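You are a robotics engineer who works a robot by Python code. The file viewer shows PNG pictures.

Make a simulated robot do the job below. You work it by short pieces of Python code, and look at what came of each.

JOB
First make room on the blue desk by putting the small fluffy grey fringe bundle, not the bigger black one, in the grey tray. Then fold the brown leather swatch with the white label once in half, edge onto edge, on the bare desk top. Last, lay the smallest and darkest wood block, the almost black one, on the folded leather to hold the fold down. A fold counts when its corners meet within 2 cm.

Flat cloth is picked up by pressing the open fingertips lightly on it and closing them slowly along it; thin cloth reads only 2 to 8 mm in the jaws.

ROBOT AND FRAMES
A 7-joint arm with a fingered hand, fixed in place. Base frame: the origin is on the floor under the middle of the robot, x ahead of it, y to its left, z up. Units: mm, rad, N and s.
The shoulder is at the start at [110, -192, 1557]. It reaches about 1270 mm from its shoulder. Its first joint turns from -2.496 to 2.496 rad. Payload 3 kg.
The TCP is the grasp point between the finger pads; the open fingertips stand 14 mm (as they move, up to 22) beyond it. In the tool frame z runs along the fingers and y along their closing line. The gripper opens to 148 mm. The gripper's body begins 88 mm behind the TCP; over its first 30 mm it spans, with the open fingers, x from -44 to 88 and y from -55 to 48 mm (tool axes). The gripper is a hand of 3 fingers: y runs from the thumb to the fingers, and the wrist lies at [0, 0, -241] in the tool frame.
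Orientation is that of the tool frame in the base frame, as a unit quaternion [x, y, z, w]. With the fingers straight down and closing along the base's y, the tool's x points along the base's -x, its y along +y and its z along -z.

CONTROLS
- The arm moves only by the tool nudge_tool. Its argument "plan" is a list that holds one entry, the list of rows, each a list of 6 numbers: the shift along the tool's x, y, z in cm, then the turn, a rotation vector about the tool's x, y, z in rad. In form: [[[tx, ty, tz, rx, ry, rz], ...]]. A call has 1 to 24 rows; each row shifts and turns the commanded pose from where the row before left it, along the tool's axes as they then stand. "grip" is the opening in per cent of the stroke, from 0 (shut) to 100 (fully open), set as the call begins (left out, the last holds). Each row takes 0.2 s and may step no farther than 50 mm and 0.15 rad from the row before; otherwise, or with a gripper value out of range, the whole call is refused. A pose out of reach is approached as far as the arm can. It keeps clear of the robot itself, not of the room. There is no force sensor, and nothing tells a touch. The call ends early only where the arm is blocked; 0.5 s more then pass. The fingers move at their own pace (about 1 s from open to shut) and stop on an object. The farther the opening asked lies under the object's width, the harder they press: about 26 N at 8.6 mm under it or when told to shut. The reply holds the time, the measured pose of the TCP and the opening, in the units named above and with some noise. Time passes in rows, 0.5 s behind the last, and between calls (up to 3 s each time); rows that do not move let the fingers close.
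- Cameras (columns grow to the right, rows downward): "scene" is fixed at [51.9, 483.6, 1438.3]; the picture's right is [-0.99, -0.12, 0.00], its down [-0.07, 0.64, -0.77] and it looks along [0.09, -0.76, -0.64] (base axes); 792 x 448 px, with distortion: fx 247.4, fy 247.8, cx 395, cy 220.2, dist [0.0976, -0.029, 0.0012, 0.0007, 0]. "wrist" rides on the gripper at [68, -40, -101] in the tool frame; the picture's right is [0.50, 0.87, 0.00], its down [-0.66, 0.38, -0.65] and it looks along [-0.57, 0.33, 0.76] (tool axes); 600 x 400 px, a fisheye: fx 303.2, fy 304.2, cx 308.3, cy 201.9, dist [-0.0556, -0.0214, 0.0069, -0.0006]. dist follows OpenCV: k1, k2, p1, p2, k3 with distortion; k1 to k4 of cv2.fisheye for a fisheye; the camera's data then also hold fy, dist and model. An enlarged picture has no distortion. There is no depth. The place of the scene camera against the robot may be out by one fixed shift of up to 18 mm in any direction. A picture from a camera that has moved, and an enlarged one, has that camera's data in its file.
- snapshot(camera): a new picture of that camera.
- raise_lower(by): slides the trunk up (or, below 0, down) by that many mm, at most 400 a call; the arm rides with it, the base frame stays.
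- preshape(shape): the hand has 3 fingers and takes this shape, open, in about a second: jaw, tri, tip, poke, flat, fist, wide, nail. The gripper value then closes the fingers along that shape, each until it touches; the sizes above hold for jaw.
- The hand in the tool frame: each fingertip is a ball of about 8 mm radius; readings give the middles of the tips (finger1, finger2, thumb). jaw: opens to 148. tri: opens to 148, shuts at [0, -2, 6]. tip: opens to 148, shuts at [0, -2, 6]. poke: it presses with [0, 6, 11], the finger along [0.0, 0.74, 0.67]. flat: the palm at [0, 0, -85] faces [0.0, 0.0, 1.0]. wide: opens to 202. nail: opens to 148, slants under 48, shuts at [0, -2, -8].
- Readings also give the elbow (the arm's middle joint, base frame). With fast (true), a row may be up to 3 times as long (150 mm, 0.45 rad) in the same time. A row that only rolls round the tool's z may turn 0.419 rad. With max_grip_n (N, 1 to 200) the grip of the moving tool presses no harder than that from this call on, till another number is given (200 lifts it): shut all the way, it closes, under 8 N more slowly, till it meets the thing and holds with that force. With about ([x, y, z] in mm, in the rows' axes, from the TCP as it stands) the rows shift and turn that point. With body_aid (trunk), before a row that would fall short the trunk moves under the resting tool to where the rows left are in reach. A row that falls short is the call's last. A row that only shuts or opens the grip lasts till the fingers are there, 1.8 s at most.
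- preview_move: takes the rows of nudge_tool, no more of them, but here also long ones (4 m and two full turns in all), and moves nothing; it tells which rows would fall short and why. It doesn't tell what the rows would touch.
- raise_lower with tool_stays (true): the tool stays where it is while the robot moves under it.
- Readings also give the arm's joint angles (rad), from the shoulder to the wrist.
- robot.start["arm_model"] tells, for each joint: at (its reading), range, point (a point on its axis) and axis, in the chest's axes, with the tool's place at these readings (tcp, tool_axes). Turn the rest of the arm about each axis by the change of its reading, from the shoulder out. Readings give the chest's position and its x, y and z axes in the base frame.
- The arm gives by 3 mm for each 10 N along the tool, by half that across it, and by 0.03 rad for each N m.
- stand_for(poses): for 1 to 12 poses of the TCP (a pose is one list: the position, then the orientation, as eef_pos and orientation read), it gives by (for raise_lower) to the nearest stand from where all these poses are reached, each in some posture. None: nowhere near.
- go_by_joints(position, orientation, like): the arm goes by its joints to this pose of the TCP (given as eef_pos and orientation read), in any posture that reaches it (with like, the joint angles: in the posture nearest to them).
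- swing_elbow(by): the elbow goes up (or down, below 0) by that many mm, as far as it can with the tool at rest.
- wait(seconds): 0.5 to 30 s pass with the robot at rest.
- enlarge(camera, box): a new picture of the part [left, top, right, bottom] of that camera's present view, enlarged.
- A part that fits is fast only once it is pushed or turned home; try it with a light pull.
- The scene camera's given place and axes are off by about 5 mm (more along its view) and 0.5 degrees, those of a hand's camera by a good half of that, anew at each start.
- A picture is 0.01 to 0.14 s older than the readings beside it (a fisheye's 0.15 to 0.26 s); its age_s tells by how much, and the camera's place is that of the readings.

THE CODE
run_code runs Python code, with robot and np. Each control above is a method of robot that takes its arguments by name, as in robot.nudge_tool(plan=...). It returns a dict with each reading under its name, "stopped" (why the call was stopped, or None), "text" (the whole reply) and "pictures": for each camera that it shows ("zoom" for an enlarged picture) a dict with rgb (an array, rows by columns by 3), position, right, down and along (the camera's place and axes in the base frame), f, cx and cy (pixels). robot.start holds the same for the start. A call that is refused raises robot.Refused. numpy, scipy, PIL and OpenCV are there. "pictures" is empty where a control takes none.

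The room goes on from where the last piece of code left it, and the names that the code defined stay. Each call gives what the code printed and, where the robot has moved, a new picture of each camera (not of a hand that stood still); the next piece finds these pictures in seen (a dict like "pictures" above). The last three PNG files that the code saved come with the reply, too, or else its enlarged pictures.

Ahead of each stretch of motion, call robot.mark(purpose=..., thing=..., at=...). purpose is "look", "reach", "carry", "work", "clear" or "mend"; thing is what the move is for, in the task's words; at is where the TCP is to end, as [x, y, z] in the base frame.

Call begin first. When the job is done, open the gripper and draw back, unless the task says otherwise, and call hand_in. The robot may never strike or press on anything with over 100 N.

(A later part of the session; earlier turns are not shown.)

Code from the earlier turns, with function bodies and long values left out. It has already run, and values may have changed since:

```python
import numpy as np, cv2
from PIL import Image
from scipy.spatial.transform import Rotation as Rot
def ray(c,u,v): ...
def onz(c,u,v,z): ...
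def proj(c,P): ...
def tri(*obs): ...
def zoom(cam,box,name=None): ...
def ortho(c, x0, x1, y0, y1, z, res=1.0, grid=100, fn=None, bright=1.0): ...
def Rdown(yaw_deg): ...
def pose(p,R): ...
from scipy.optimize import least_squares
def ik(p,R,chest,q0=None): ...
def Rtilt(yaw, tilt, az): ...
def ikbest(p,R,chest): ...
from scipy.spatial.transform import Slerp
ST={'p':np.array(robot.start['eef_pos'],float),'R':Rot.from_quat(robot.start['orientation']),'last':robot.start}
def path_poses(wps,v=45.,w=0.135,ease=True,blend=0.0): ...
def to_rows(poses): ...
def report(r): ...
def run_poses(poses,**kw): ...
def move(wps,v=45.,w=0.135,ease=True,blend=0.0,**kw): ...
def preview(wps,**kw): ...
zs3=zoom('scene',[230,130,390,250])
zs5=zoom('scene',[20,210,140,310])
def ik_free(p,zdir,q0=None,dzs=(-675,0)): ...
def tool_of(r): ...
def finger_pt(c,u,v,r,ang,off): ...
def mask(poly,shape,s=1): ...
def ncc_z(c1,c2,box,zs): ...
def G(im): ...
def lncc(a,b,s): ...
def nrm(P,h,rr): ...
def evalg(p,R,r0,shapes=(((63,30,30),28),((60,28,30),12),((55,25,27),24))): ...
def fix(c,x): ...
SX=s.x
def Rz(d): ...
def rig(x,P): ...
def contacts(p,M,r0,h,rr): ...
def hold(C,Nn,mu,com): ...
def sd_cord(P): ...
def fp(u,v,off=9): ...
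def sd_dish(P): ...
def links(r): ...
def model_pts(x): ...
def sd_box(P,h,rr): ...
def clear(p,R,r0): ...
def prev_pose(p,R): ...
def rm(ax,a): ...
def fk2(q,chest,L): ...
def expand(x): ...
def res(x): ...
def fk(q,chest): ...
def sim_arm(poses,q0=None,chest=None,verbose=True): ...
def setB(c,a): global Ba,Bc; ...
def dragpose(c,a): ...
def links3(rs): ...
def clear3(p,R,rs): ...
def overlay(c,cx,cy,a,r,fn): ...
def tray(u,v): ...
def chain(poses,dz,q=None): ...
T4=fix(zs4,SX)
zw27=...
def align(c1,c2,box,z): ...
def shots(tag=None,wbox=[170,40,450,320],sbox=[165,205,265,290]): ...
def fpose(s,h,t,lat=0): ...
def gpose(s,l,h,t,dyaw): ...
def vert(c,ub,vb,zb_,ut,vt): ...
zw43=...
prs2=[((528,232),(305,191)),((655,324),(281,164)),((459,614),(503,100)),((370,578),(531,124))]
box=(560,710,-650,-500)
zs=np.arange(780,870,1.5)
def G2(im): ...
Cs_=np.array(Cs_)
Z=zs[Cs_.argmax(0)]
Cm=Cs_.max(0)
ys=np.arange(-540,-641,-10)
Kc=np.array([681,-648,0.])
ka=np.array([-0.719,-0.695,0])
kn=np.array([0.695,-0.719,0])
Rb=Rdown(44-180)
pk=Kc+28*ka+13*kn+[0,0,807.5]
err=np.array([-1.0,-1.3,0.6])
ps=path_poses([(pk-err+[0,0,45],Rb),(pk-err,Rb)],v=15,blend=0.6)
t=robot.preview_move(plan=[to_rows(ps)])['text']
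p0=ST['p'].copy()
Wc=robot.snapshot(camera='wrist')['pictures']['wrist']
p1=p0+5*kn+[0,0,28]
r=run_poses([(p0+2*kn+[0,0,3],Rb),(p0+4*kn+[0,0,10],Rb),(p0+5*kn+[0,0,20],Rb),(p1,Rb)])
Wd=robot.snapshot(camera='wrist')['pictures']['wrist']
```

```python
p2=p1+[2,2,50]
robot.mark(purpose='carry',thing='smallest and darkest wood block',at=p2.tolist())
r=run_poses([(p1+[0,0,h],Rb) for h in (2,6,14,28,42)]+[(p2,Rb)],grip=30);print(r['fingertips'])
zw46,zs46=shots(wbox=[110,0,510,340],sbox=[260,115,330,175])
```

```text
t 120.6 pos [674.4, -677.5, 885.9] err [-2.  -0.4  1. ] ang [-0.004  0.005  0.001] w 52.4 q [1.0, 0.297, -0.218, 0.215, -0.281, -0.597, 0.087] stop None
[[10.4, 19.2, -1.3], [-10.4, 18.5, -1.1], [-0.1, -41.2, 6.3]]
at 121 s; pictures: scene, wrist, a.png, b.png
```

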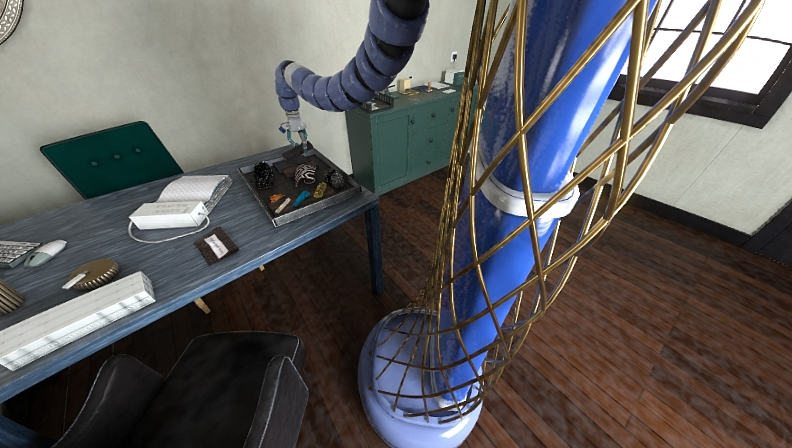

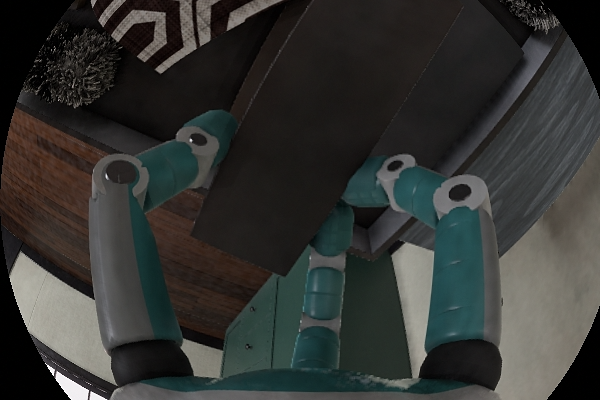

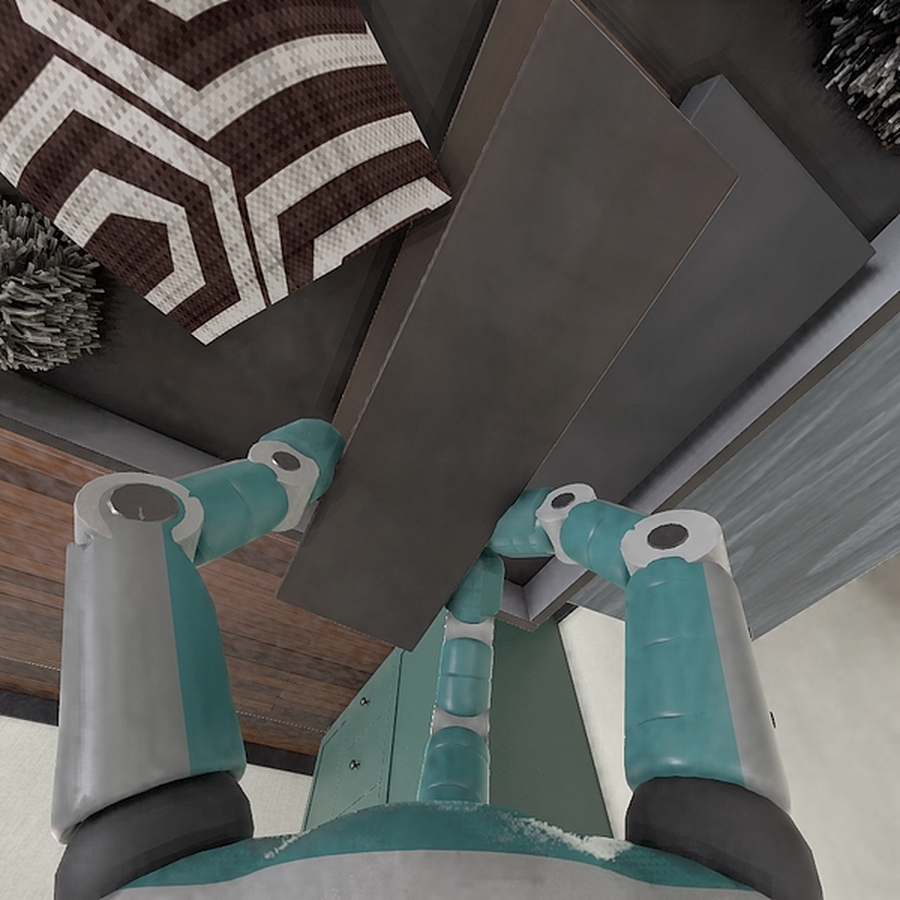

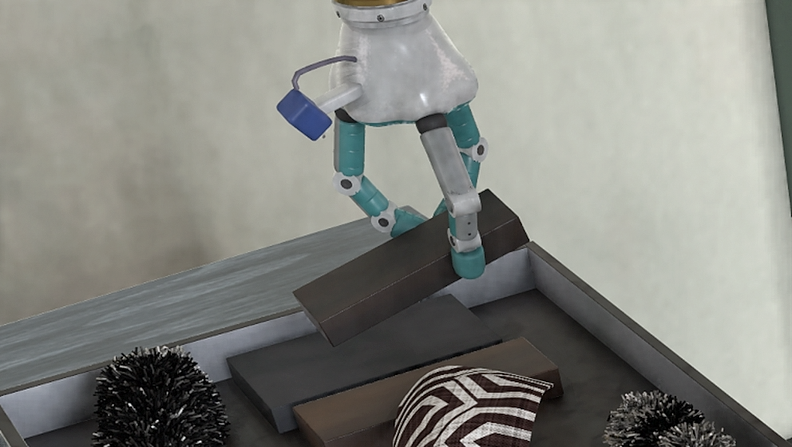

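```python
zw47=zoom('wrist',[110,0,510,340]);zs47=zoom('scene',[260,115,330,175])
d=np.abs(zs47['rgb'].astype(int)-zs46['rgb']).mean(2);print('scene diff',d.mean(),(d>25).sum())
C47=fix(zs47,SX)
p,R=tool_of(ST['last'])
def fitblock(c,obs,x0):
    V=np.array([[74,-24.5,0],[74,24.5,0],[-74,24.5,0],[-74,-24.5,0.]])
    def res(x):
        P=Rot.from_rotvec(x[3:]).apply(V)+x[:3];o=[]
        for cam,i,uv,w in obs: o+=list((proj(cam,P[i])[0]-uv)*w)
        return o
    s=least_squares(res,x0);Rk=Rot.from_rotvec(s.x[3:]);return s.x,Rk,Rk.apply(V)+s.x[:3],np.round(s.fun,1)
# block frame: x toward the long (left) end, y toward the back in tool terms
V0=Rdown(44-180);x0=np.r_[p+V0.apply([28,-11,0]),V0.as_rotvec()]
obs=[(zw46,1,np.array([738,174])*2/3,1),(zw46,2,np.array([411,652])*2/3,1),(zw46,3,np.array([276,597])*2/3,1),(C47,0,(319,320),.3),(C47,1,(292,292),.3),(C47,2,(489,189),.3),(C47,3,(519,217),.3)]
x,Rk,P,e=fitblock(zw46,obs,x0);print(P.round(1),e)
print('in tool: centre',R.inv().apply(x[:3]-p).round(1),'rot deg',np.degrees((R.inv()*Rk).as_rotvec()).round(1))
Image.fromarray((255*(zs47['rgb']/255.)**0.7).astype(np.uint8)).save('b.png')
```

```text
scene diff 0.8237614775646097 0
[[ 721.7 -581.4  866.5]
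 [ 756.3 -615.7  871.2]
 [ 652.1 -716.5  901.3]
 [ 617.5 -682.1  896.6]] [-0.5  0.  -0.6 -0.   0.5 -0.1 -0.8 -0.4 -1.2 -1.7 -1.6 -0.  -1.3  0.3]
in tool: centre [ 28.9 -11.8   1.8] rot deg [ -5.7 -11.4  -0.6]
at 121 s; pictures: b.png
```

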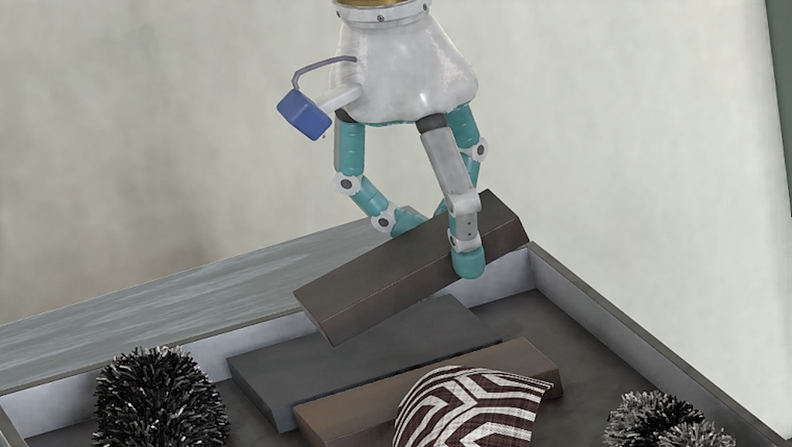

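```python
Rrel=R.inv()*Rk;crel=R.inv().apply(x[:3]-p)
def kpose(c,yaw):
    Rh=Rdown(yaw)*Rrel.inv();return np.array(c,float)-Rh.apply(crel),Rh
Kt=np.array([773.6,-84,785.])
wps=[kpose((715,-560,895),-145),kpose((745,-380,895),-175),kpose((768,-170,870),-210),kpose(Kt+[0,0,45],-218.2)]
ps=path_poses(wps,v=34,w=0.11,blend=1.5)
V8=np.array([[a,b,c] for a in(-74,74) for b in(-24.5,24.5) for c in(0,22)])
print([round(((Rh*Rrel).apply(V8)+pp+Rh.apply(crel))[:,2].min()) for pp,Rh in ps])
t=robot.preview_move(plan=[to_rows(ps+[kpose(Kt,-218.2)])])['text'];print(len(ps),t)
if t.startswith('every row'):
    robot.mark(purpose='carry',thing='smallest and darkest wood block',at=wps[-1][0].tolist())
    r=run_poses(ps);print(r['fingertips'])
    zw48,zs48=shots(wbox=[110,0,510,340],sbox=[165,200,260,280])
```

```text
[849, 858, 868, 873, 873, 873, 873, 873, 872, 870, 867, 864, 860, 856, 853, 847, 838, 826, 814, 808]
20 every row is in reach
fingertips at the last pose, as now bent (base frame): [[739.0, -97.0, 781.0], [723.0, -85.0, 778.0], [769.0, -44.0, 778.0]]
t 125.0 pos [742.9, -75.3, 824.5] err [-1.1 -0.1 -0.4] ang [-0.005  0.001  0.003] w 52.8 q [0.375, 0.089, -0.529, 0.323, -1.03, -0.49, 2.11] stop None
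[[9.0, 18.6, 0.7], [-9.2, 18.8, -1.6], [-0.1, -41.2, 6.3]]
at 125 s; pictures: scene, wrist, a.png, b.png
```

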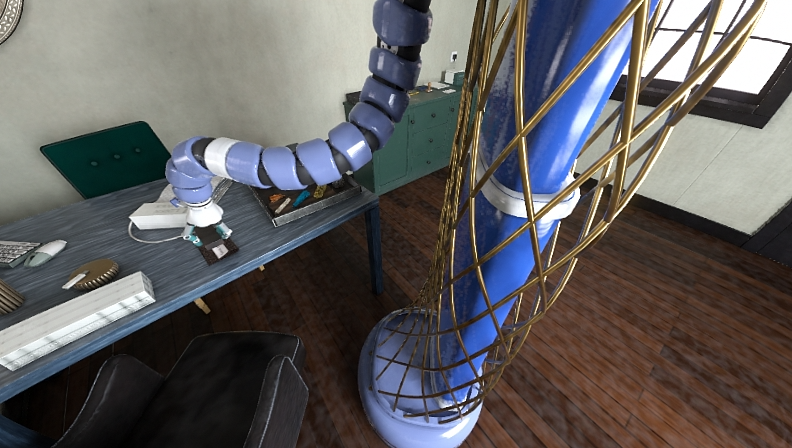

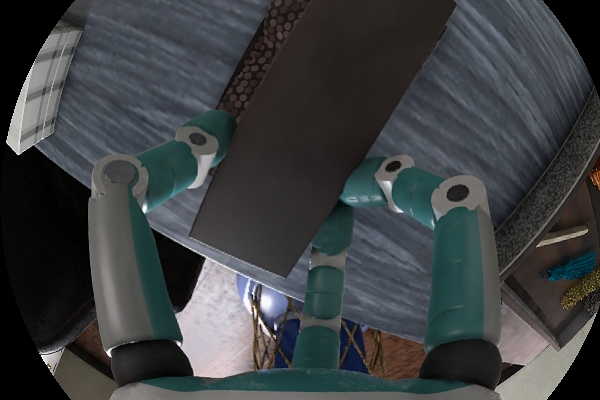

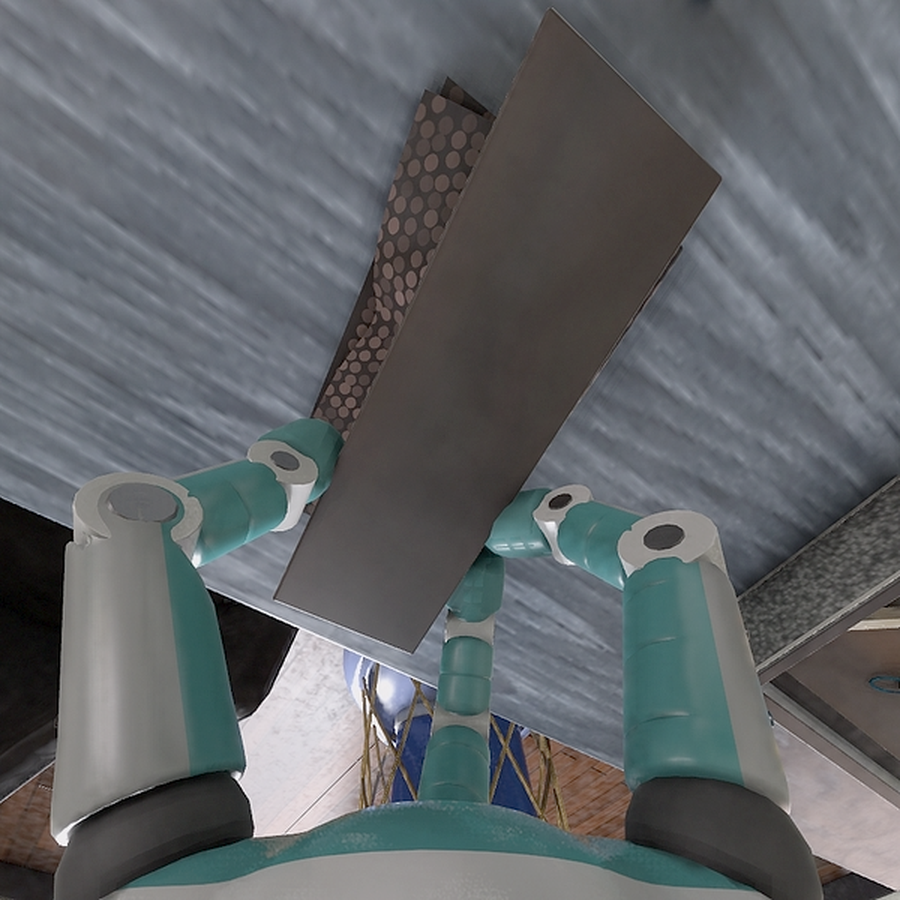

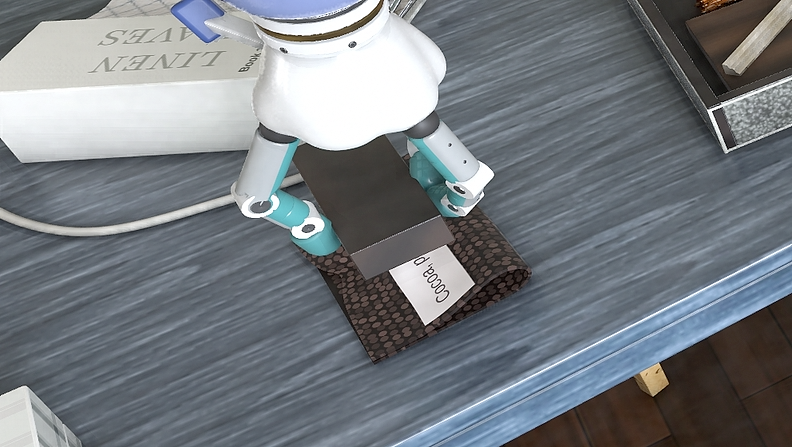

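```python
p,R=tool_of(r);C48=fix(zs48,SX)
obs=[(zw48,0,np.array([551,7])*2/3,1),(zw48,1,np.array([721,179])*2/3,1),(zw48,2,np.array([413,654])*2/3,1),(zw48,3,np.array([273,598])*2/3,1)]
x,Rk,P,e=fitblock(zw48,obs,np.r_[p+R.apply(crel),(R*Rrel).as_rotvec()]);print(P.round(1),e)
Rrel=R.inv()*Rk;crel=R.inv().apply(x[:3]-p);print(crel,np.degrees(Rrel.as_rotvec()))
print('scene check',proj(C48,P).round(),'F corners',onz(zw48,447*2/3,76*2/3,759),onz(C48,376,363,759))
pe,Re=kpose(Kt+[0,0,2],-218.2)
ps=path_poses([kpose(Kt+[0,0,22],-218.2)],v=10)
ps+=[kpose(Kt+[0,0,h],-218.2) for h in (16,11,7,4,2)]
t=robot.preview_move(plan=[to_rows(ps)])['text'];print(len(ps),t)
if t.startswith('every row') and np.ptp(P[:,2])<10:
    robot.mark(purpose='carry',thing='smallest and darkest wood block',at=pe.tolist())
    r=run_poses(ps);print(r['fingertips'])
    zw49,zs49=shots(wbox=[110,0,510,340],sbox=[178,215,253,275])
```

```text
[[ 850.3 -112.5  821.9]
 [ 819.6 -150.6  820.3]
 [ 704.5  -58.8  834.9]
 [ 735.1  -20.6  836.5]] [ 0.   0.1  0.1 -0.1  0.  -0.2 -0.1  0.2]
[ 33.376 -13.401   4.083] [ -3.571 -17.109   0.592]
scene check [[284. 147.]
 [368. 114.]
 [432. 207.]
 [341. 246.]] F corners [868.297 -96.324 759.   ] [735.928   2.488 759.   ]
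9 every row is in reach
fingertips at the last pose, as now bent (base frame): [[734.0, -95.0, 782.0], [720.0, -84.0, 778.0], [764.0, -43.0, 777.0]]
at 125 s; pictures: scene, wrist
```

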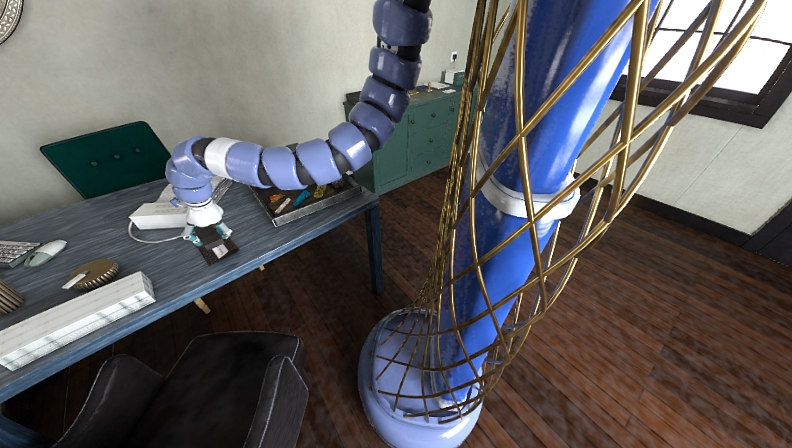

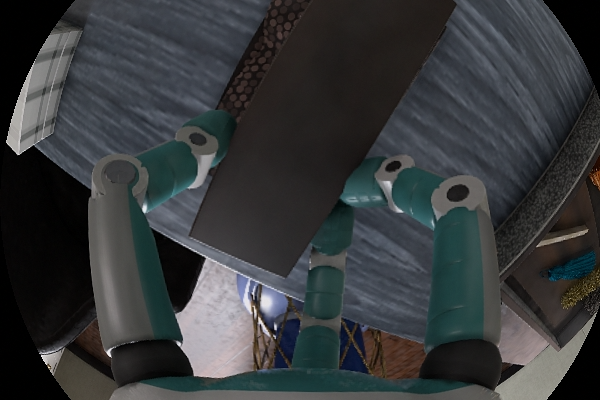

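```python
robot.mark(purpose='carry',thing='smallest and darkest wood block',at=pe.tolist())
r=run_poses(ps);print(r['fingertips'])
zw49,zs49=shots(wbox=[110,0,510,340],sbox=[178,215,253,275])
```

```text
t 127.4 pos [737.8, -76.0, 781.6] err [-1.5 -1.6  1.3] ang [0.    0.006 0.001] w 51.1 q [0.339, 0.079, -0.485, 0.302, -1.058, -0.44, 2.199] stop None
[[9.0, 18.6, 0.7], [-8.0, 18.7, -0.6], [-0.1, -41.2, 6.3]]
at 127 s; pictures: scene, wrist, a.png, b.png
```

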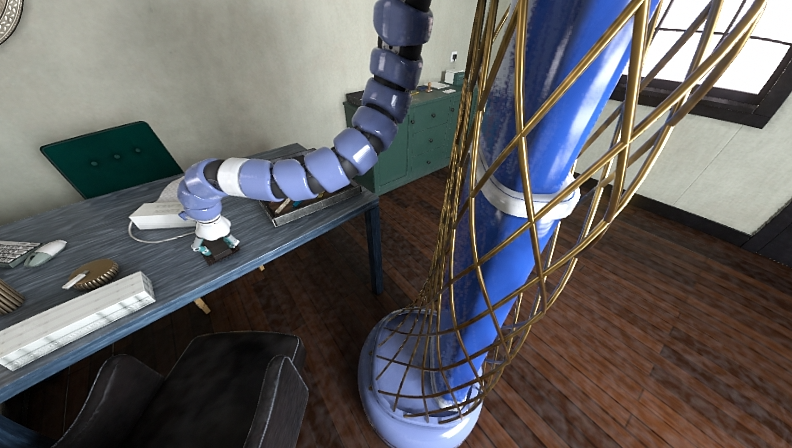

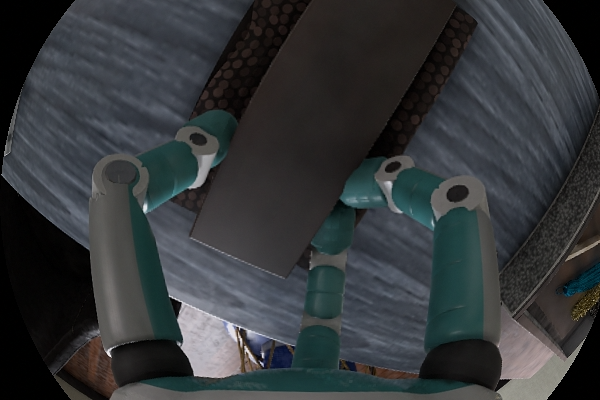

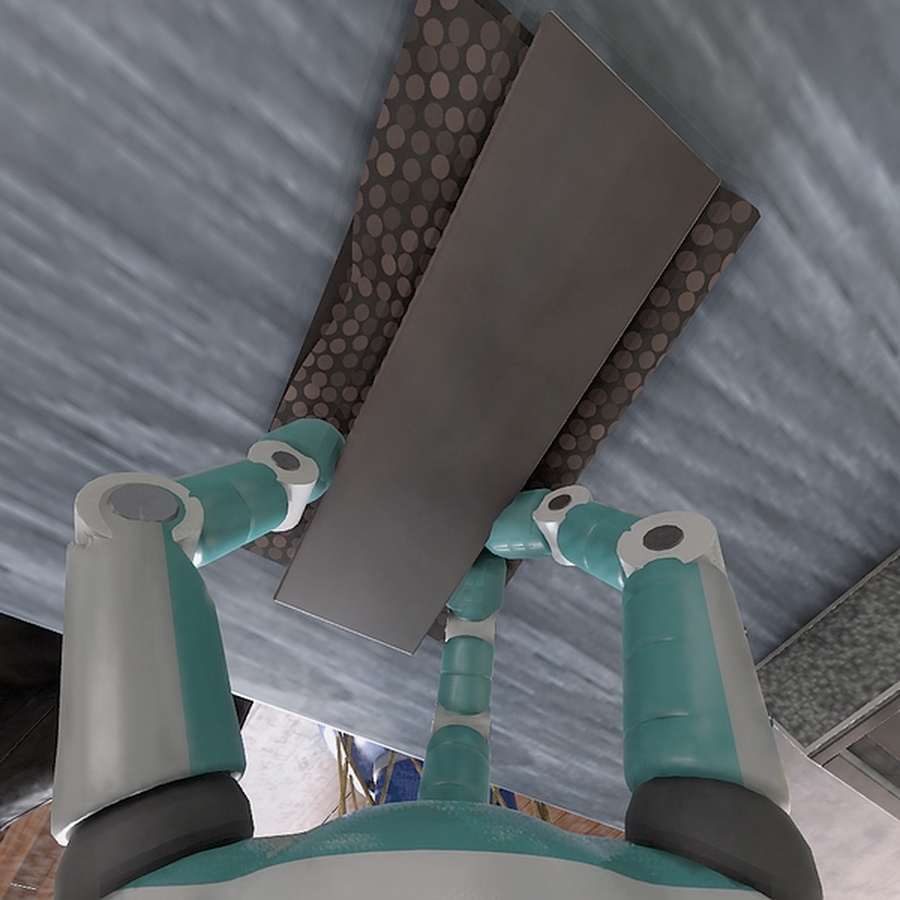

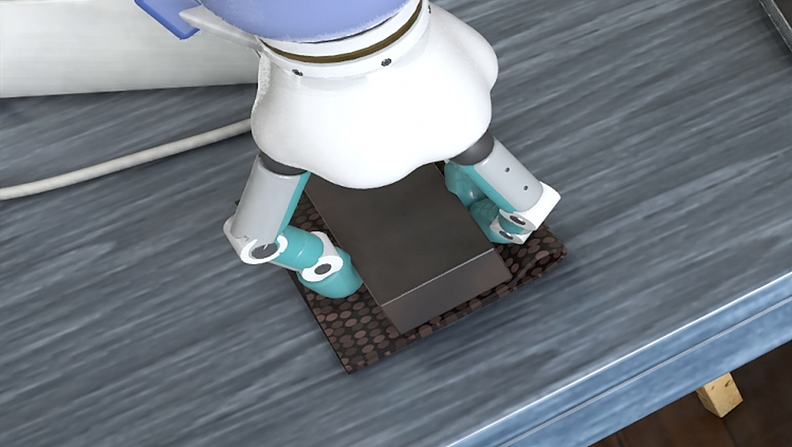

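```python
p0,R0=ST['p'].copy(),ST['R'];piv=np.array([0,-11,3.5]);Pw=p0+R0.apply(piv)
Rv=Rdown(-218.2)*Rot.from_euler('x',2,degrees=True);sl=Slerp([0,1],Rot.concatenate([R0,Rv]))
ps=[(Pw+[0,0,-1.5*min(1,2*s)]-sl(s).apply(piv),sl(s)) for s in (.12,.35,.62,.87,1)]
t=robot.preview_move(plan=[to_rows(ps)])['text'];print(t,ps[-1][0])
if t.startswith('every row'):
    robot.mark(purpose='carry',thing='smallest and darkest wood block',at=ps[-1][0].tolist())
    r=run_poses(ps);print(r['fingertips'])
    zw50,zs50=shots(wbox=[110,0,510,340],sbox=[178,215,253,275])
```

```text
every row is in reach
fingertips at the last pose, as now bent (base frame): [[735.0, -95.0, 779.0], [721.0, -86.0, 780.0], [764.0, -43.0, 775.0]] [740.038 -74.869 779.203]
t 129.0 pos [738.3, -76.5, 781.1] err [-1.7 -1.6  1.9] ang [-0.002 -0.002  0.   ] w 49.6 q [0.532, 0.141, -0.49, 0.23, -0.833, -0.522, 2.234] stop None
[[7.9, 18.0, 0.0], [-9.1, 18.9, 0.9], [0.2, -40.6, 7.3]]
at 129 s; pictures: scene, wrist, a.png, b.png
```

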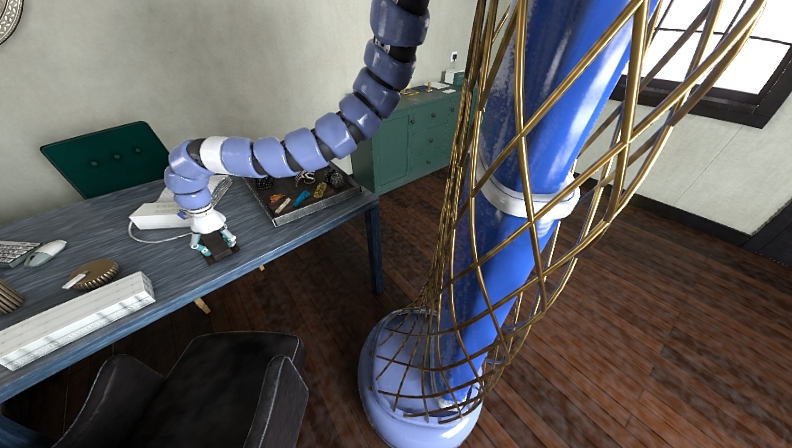

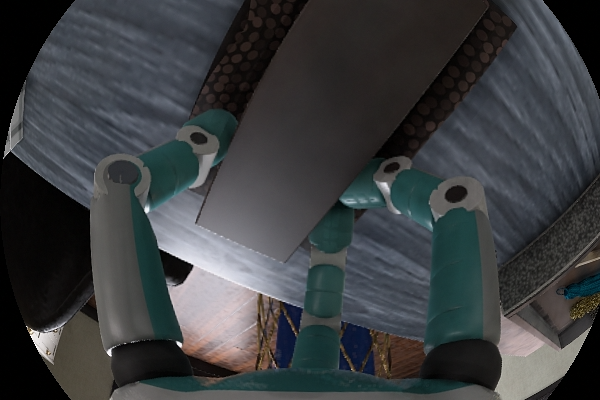

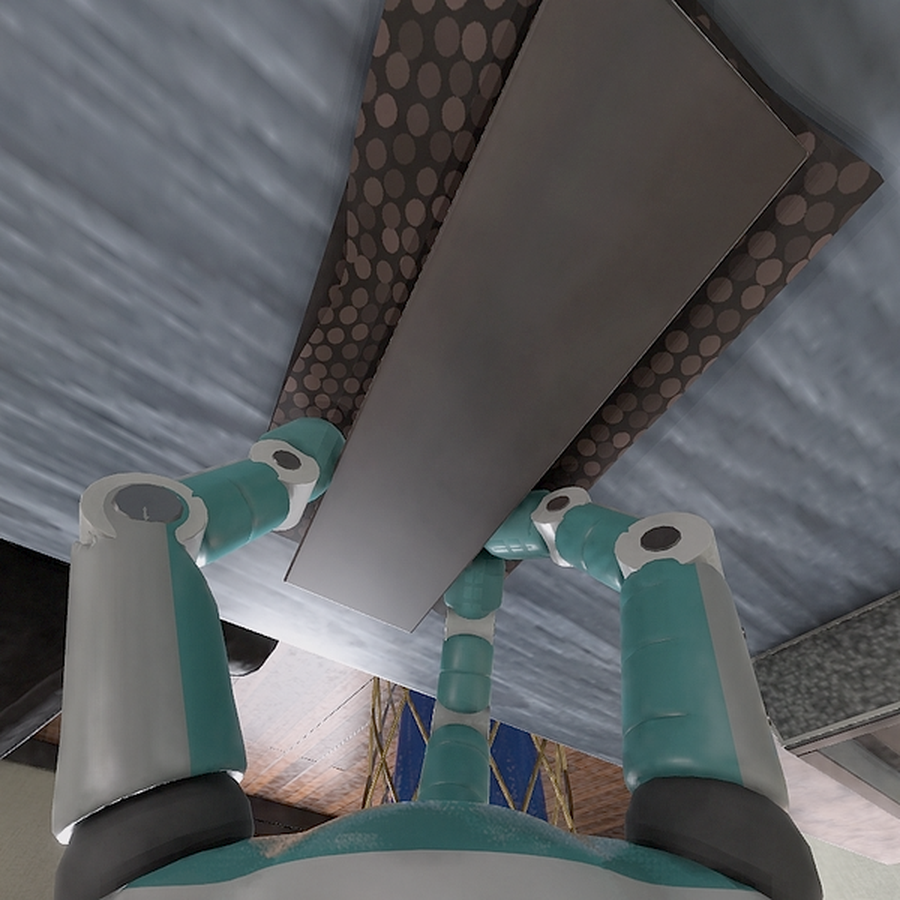

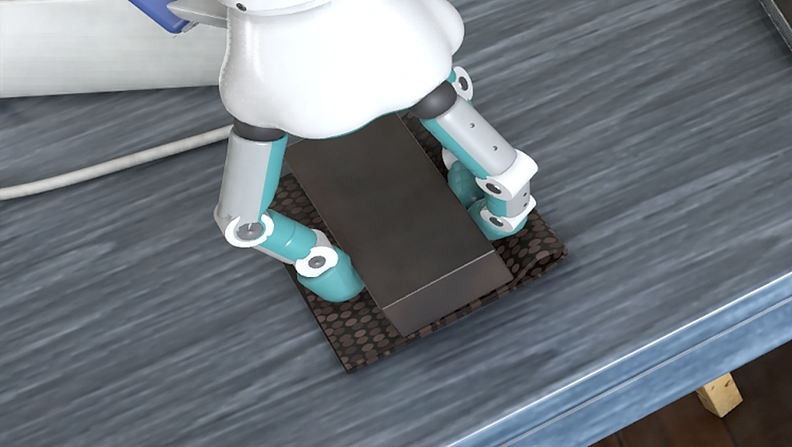

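```python
p0=ST['p'].copy();pend=p0+[0,0,130]
robot.mark(purpose='clear',thing='smallest and darkest wood block',at=pend.tolist())
r=run_poses([(p0+[0,0,h],Rv) for h in (1.5,3.5,5)],grip=56);print(r['fingertips'])
if r['gripper_width']>76:
    ps=[(p0+[0,0,h],Rv) for h in (12,24,42,66,92,114,130)]
    t=robot.preview_move(plan=[to_rows(ps)])['text'];print(t)
    r=run_poses(ps);print(r['fingertips'])
zw51,zs51=shots(wbox=[190,0,450,240],sbox=[185,218,250,272])
```

```text
t 130.2 pos [737.5, -76.1, 784.9] err [-2.5 -1.2  0.7] ang [ 0.001 -0.001  0.   ] w 83.7 q [0.529, 0.141, -0.492, 0.234, -0.836, -0.527, 2.229] stop None
[[43.5, 26.4, 5.6], [-41.2, 25.9, 6.3], [0.3, -50.6, 6.6]]
every row is in reach
fingertips at the last pose, as now bent (base frame): [[757.0, -122.0, 903.0], [692.0, -69.0, 903.0], [770.0, -36.0, 905.0]]
t 132.2 pos [739.0, -75.9, 910.2] err [-1. -1.  1.] ang [ 0.     0.004 -0.001] w 83.0 q [0.38, 0.152, -0.545, 0.333, -0.972, -0.632, 2.091] stop None
[[42.9, 25.3, 5.2], [-41.9, 24.9, 5.5], [0.1, -49.7, 5.9]]
at 132 s; pictures: scene, wrist, a.png, b.png
```

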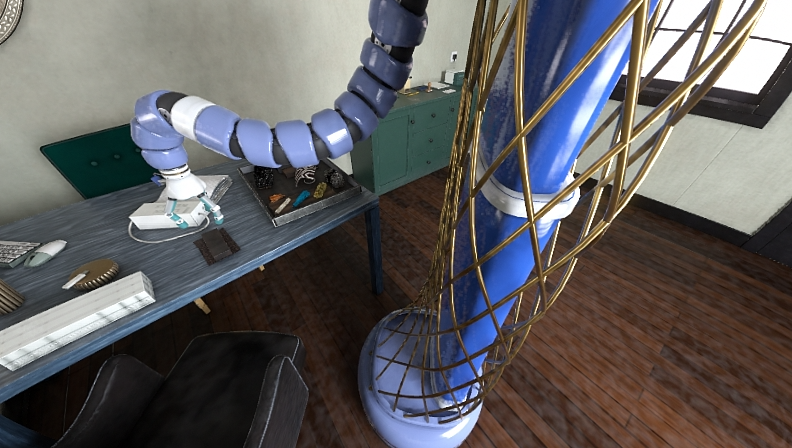

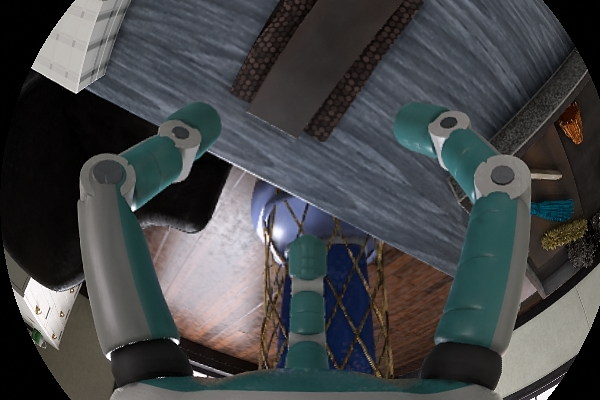

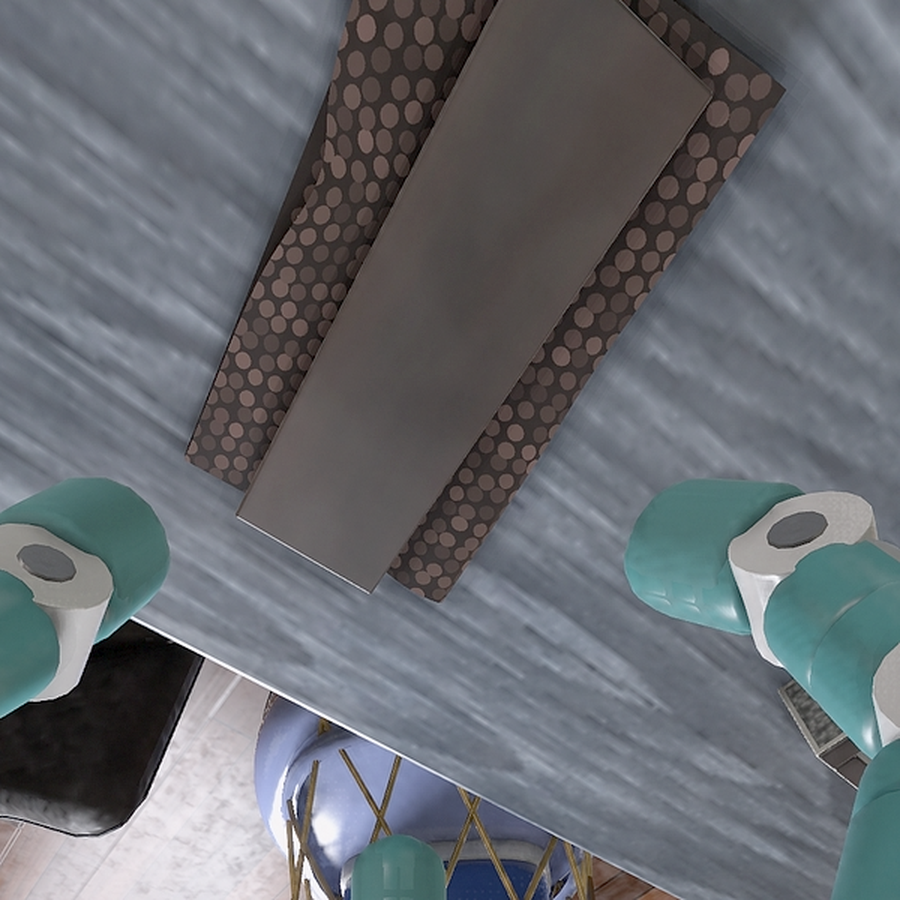

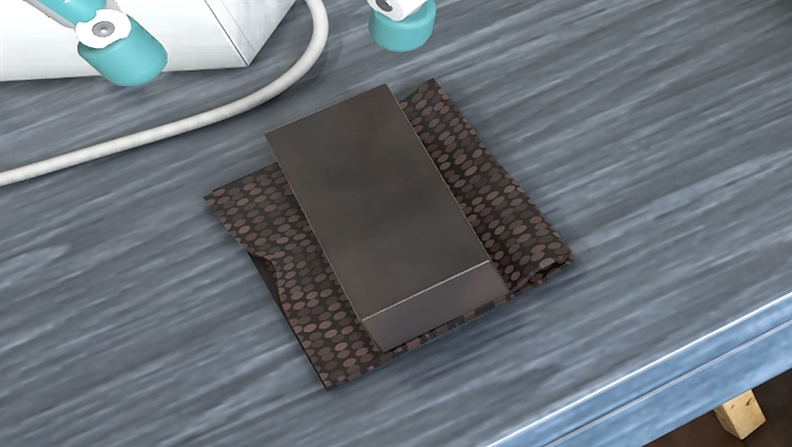

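```python
zf=zoom('wrist',[180,0,460,20]);zf2=zoom('scene',[188,232,222,270])
Image.fromarray((255*(zf['rgb']/255.)**0.65).astype(np.uint8)).resize((900,900),Image.LANCZOS).save('a.png')
n1=zoom('scene',[20,210,140,310]);n2=zoom('scene',[230,130,390,250])
Image.fromarray(np.vstack([np.hstack([zs5['rgb'],n1['rgb']]),np.hstack([zs3['rgb'],n2['rgb']])])).save('b.png')
Image.fromarray((255*(zf2['rgb']/255.)**0.65).astype(np.uint8)).save('c.png')
```

```text
at 132 s; pictures: a.png, b.png, c.png
```

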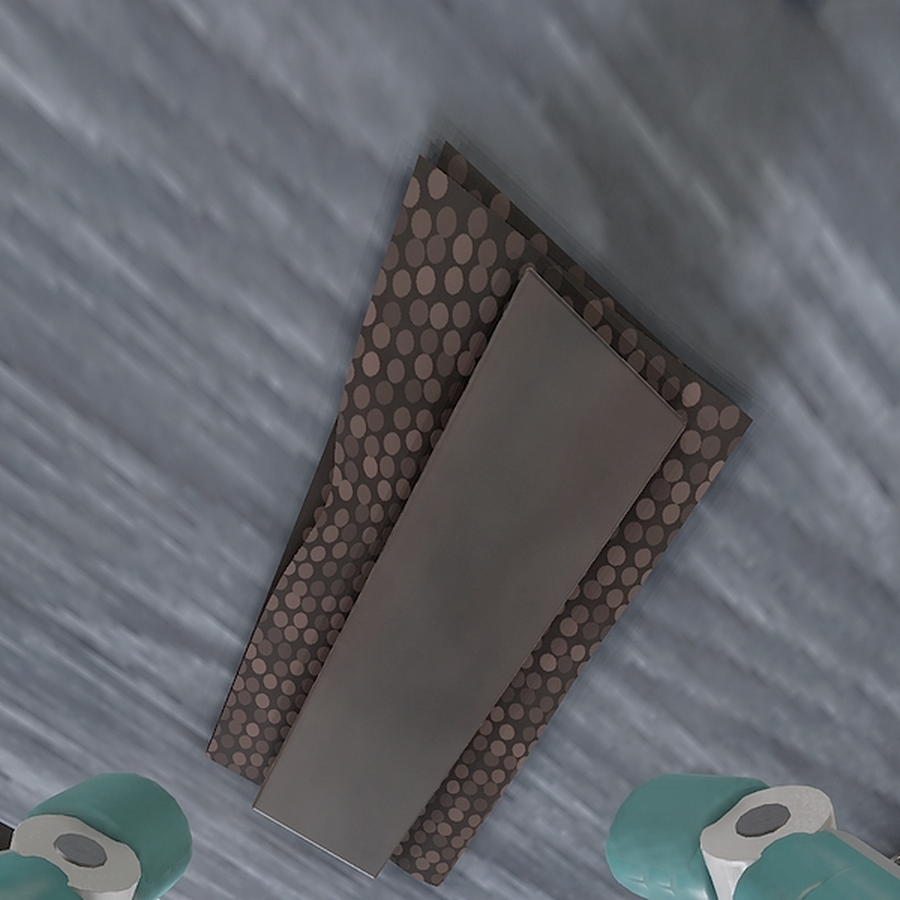

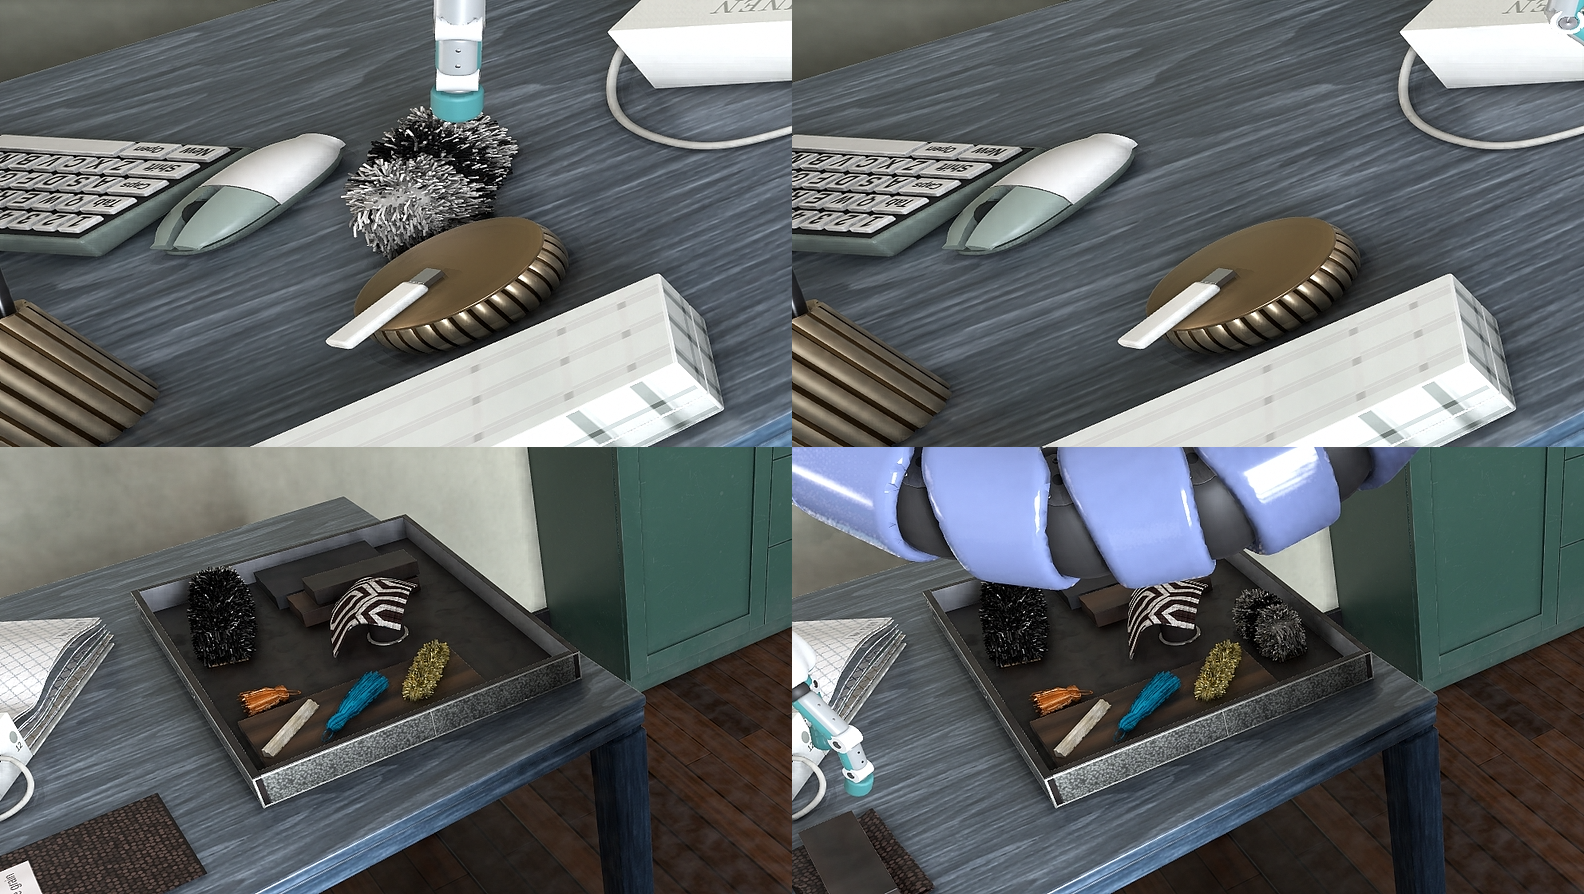

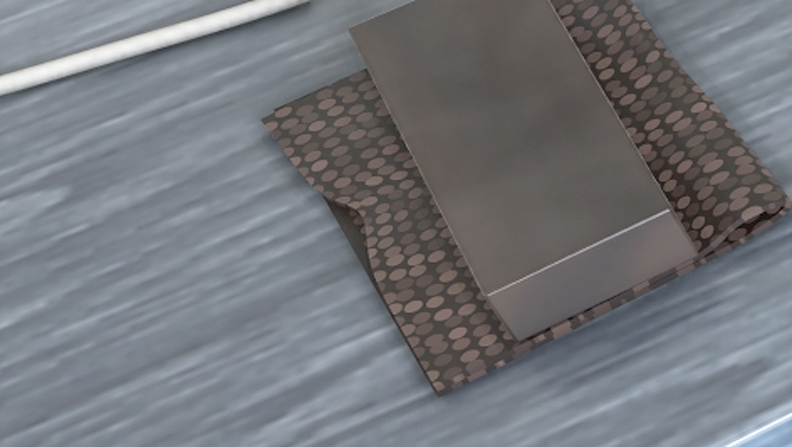

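```python
A_,D_=onz(zf,420*2/3,154*2/3,762),onz(zf,446*2/3,140*2/3,759);print('back pair',np.linalg.norm(A_-D_).round(1))
Cf=fix(zf2,SX);B_,C_=onz(Cf,441,390,762),onz(Cf,440,397,759);print('front pair',np.linalg.norm(B_-C_).round(1))
```

```text
back pair 7.1
front pair 3.4
at 132 s; pictures: none, as the robot has not moved
```

Request:
hand_in()

```text
Handed in.
```

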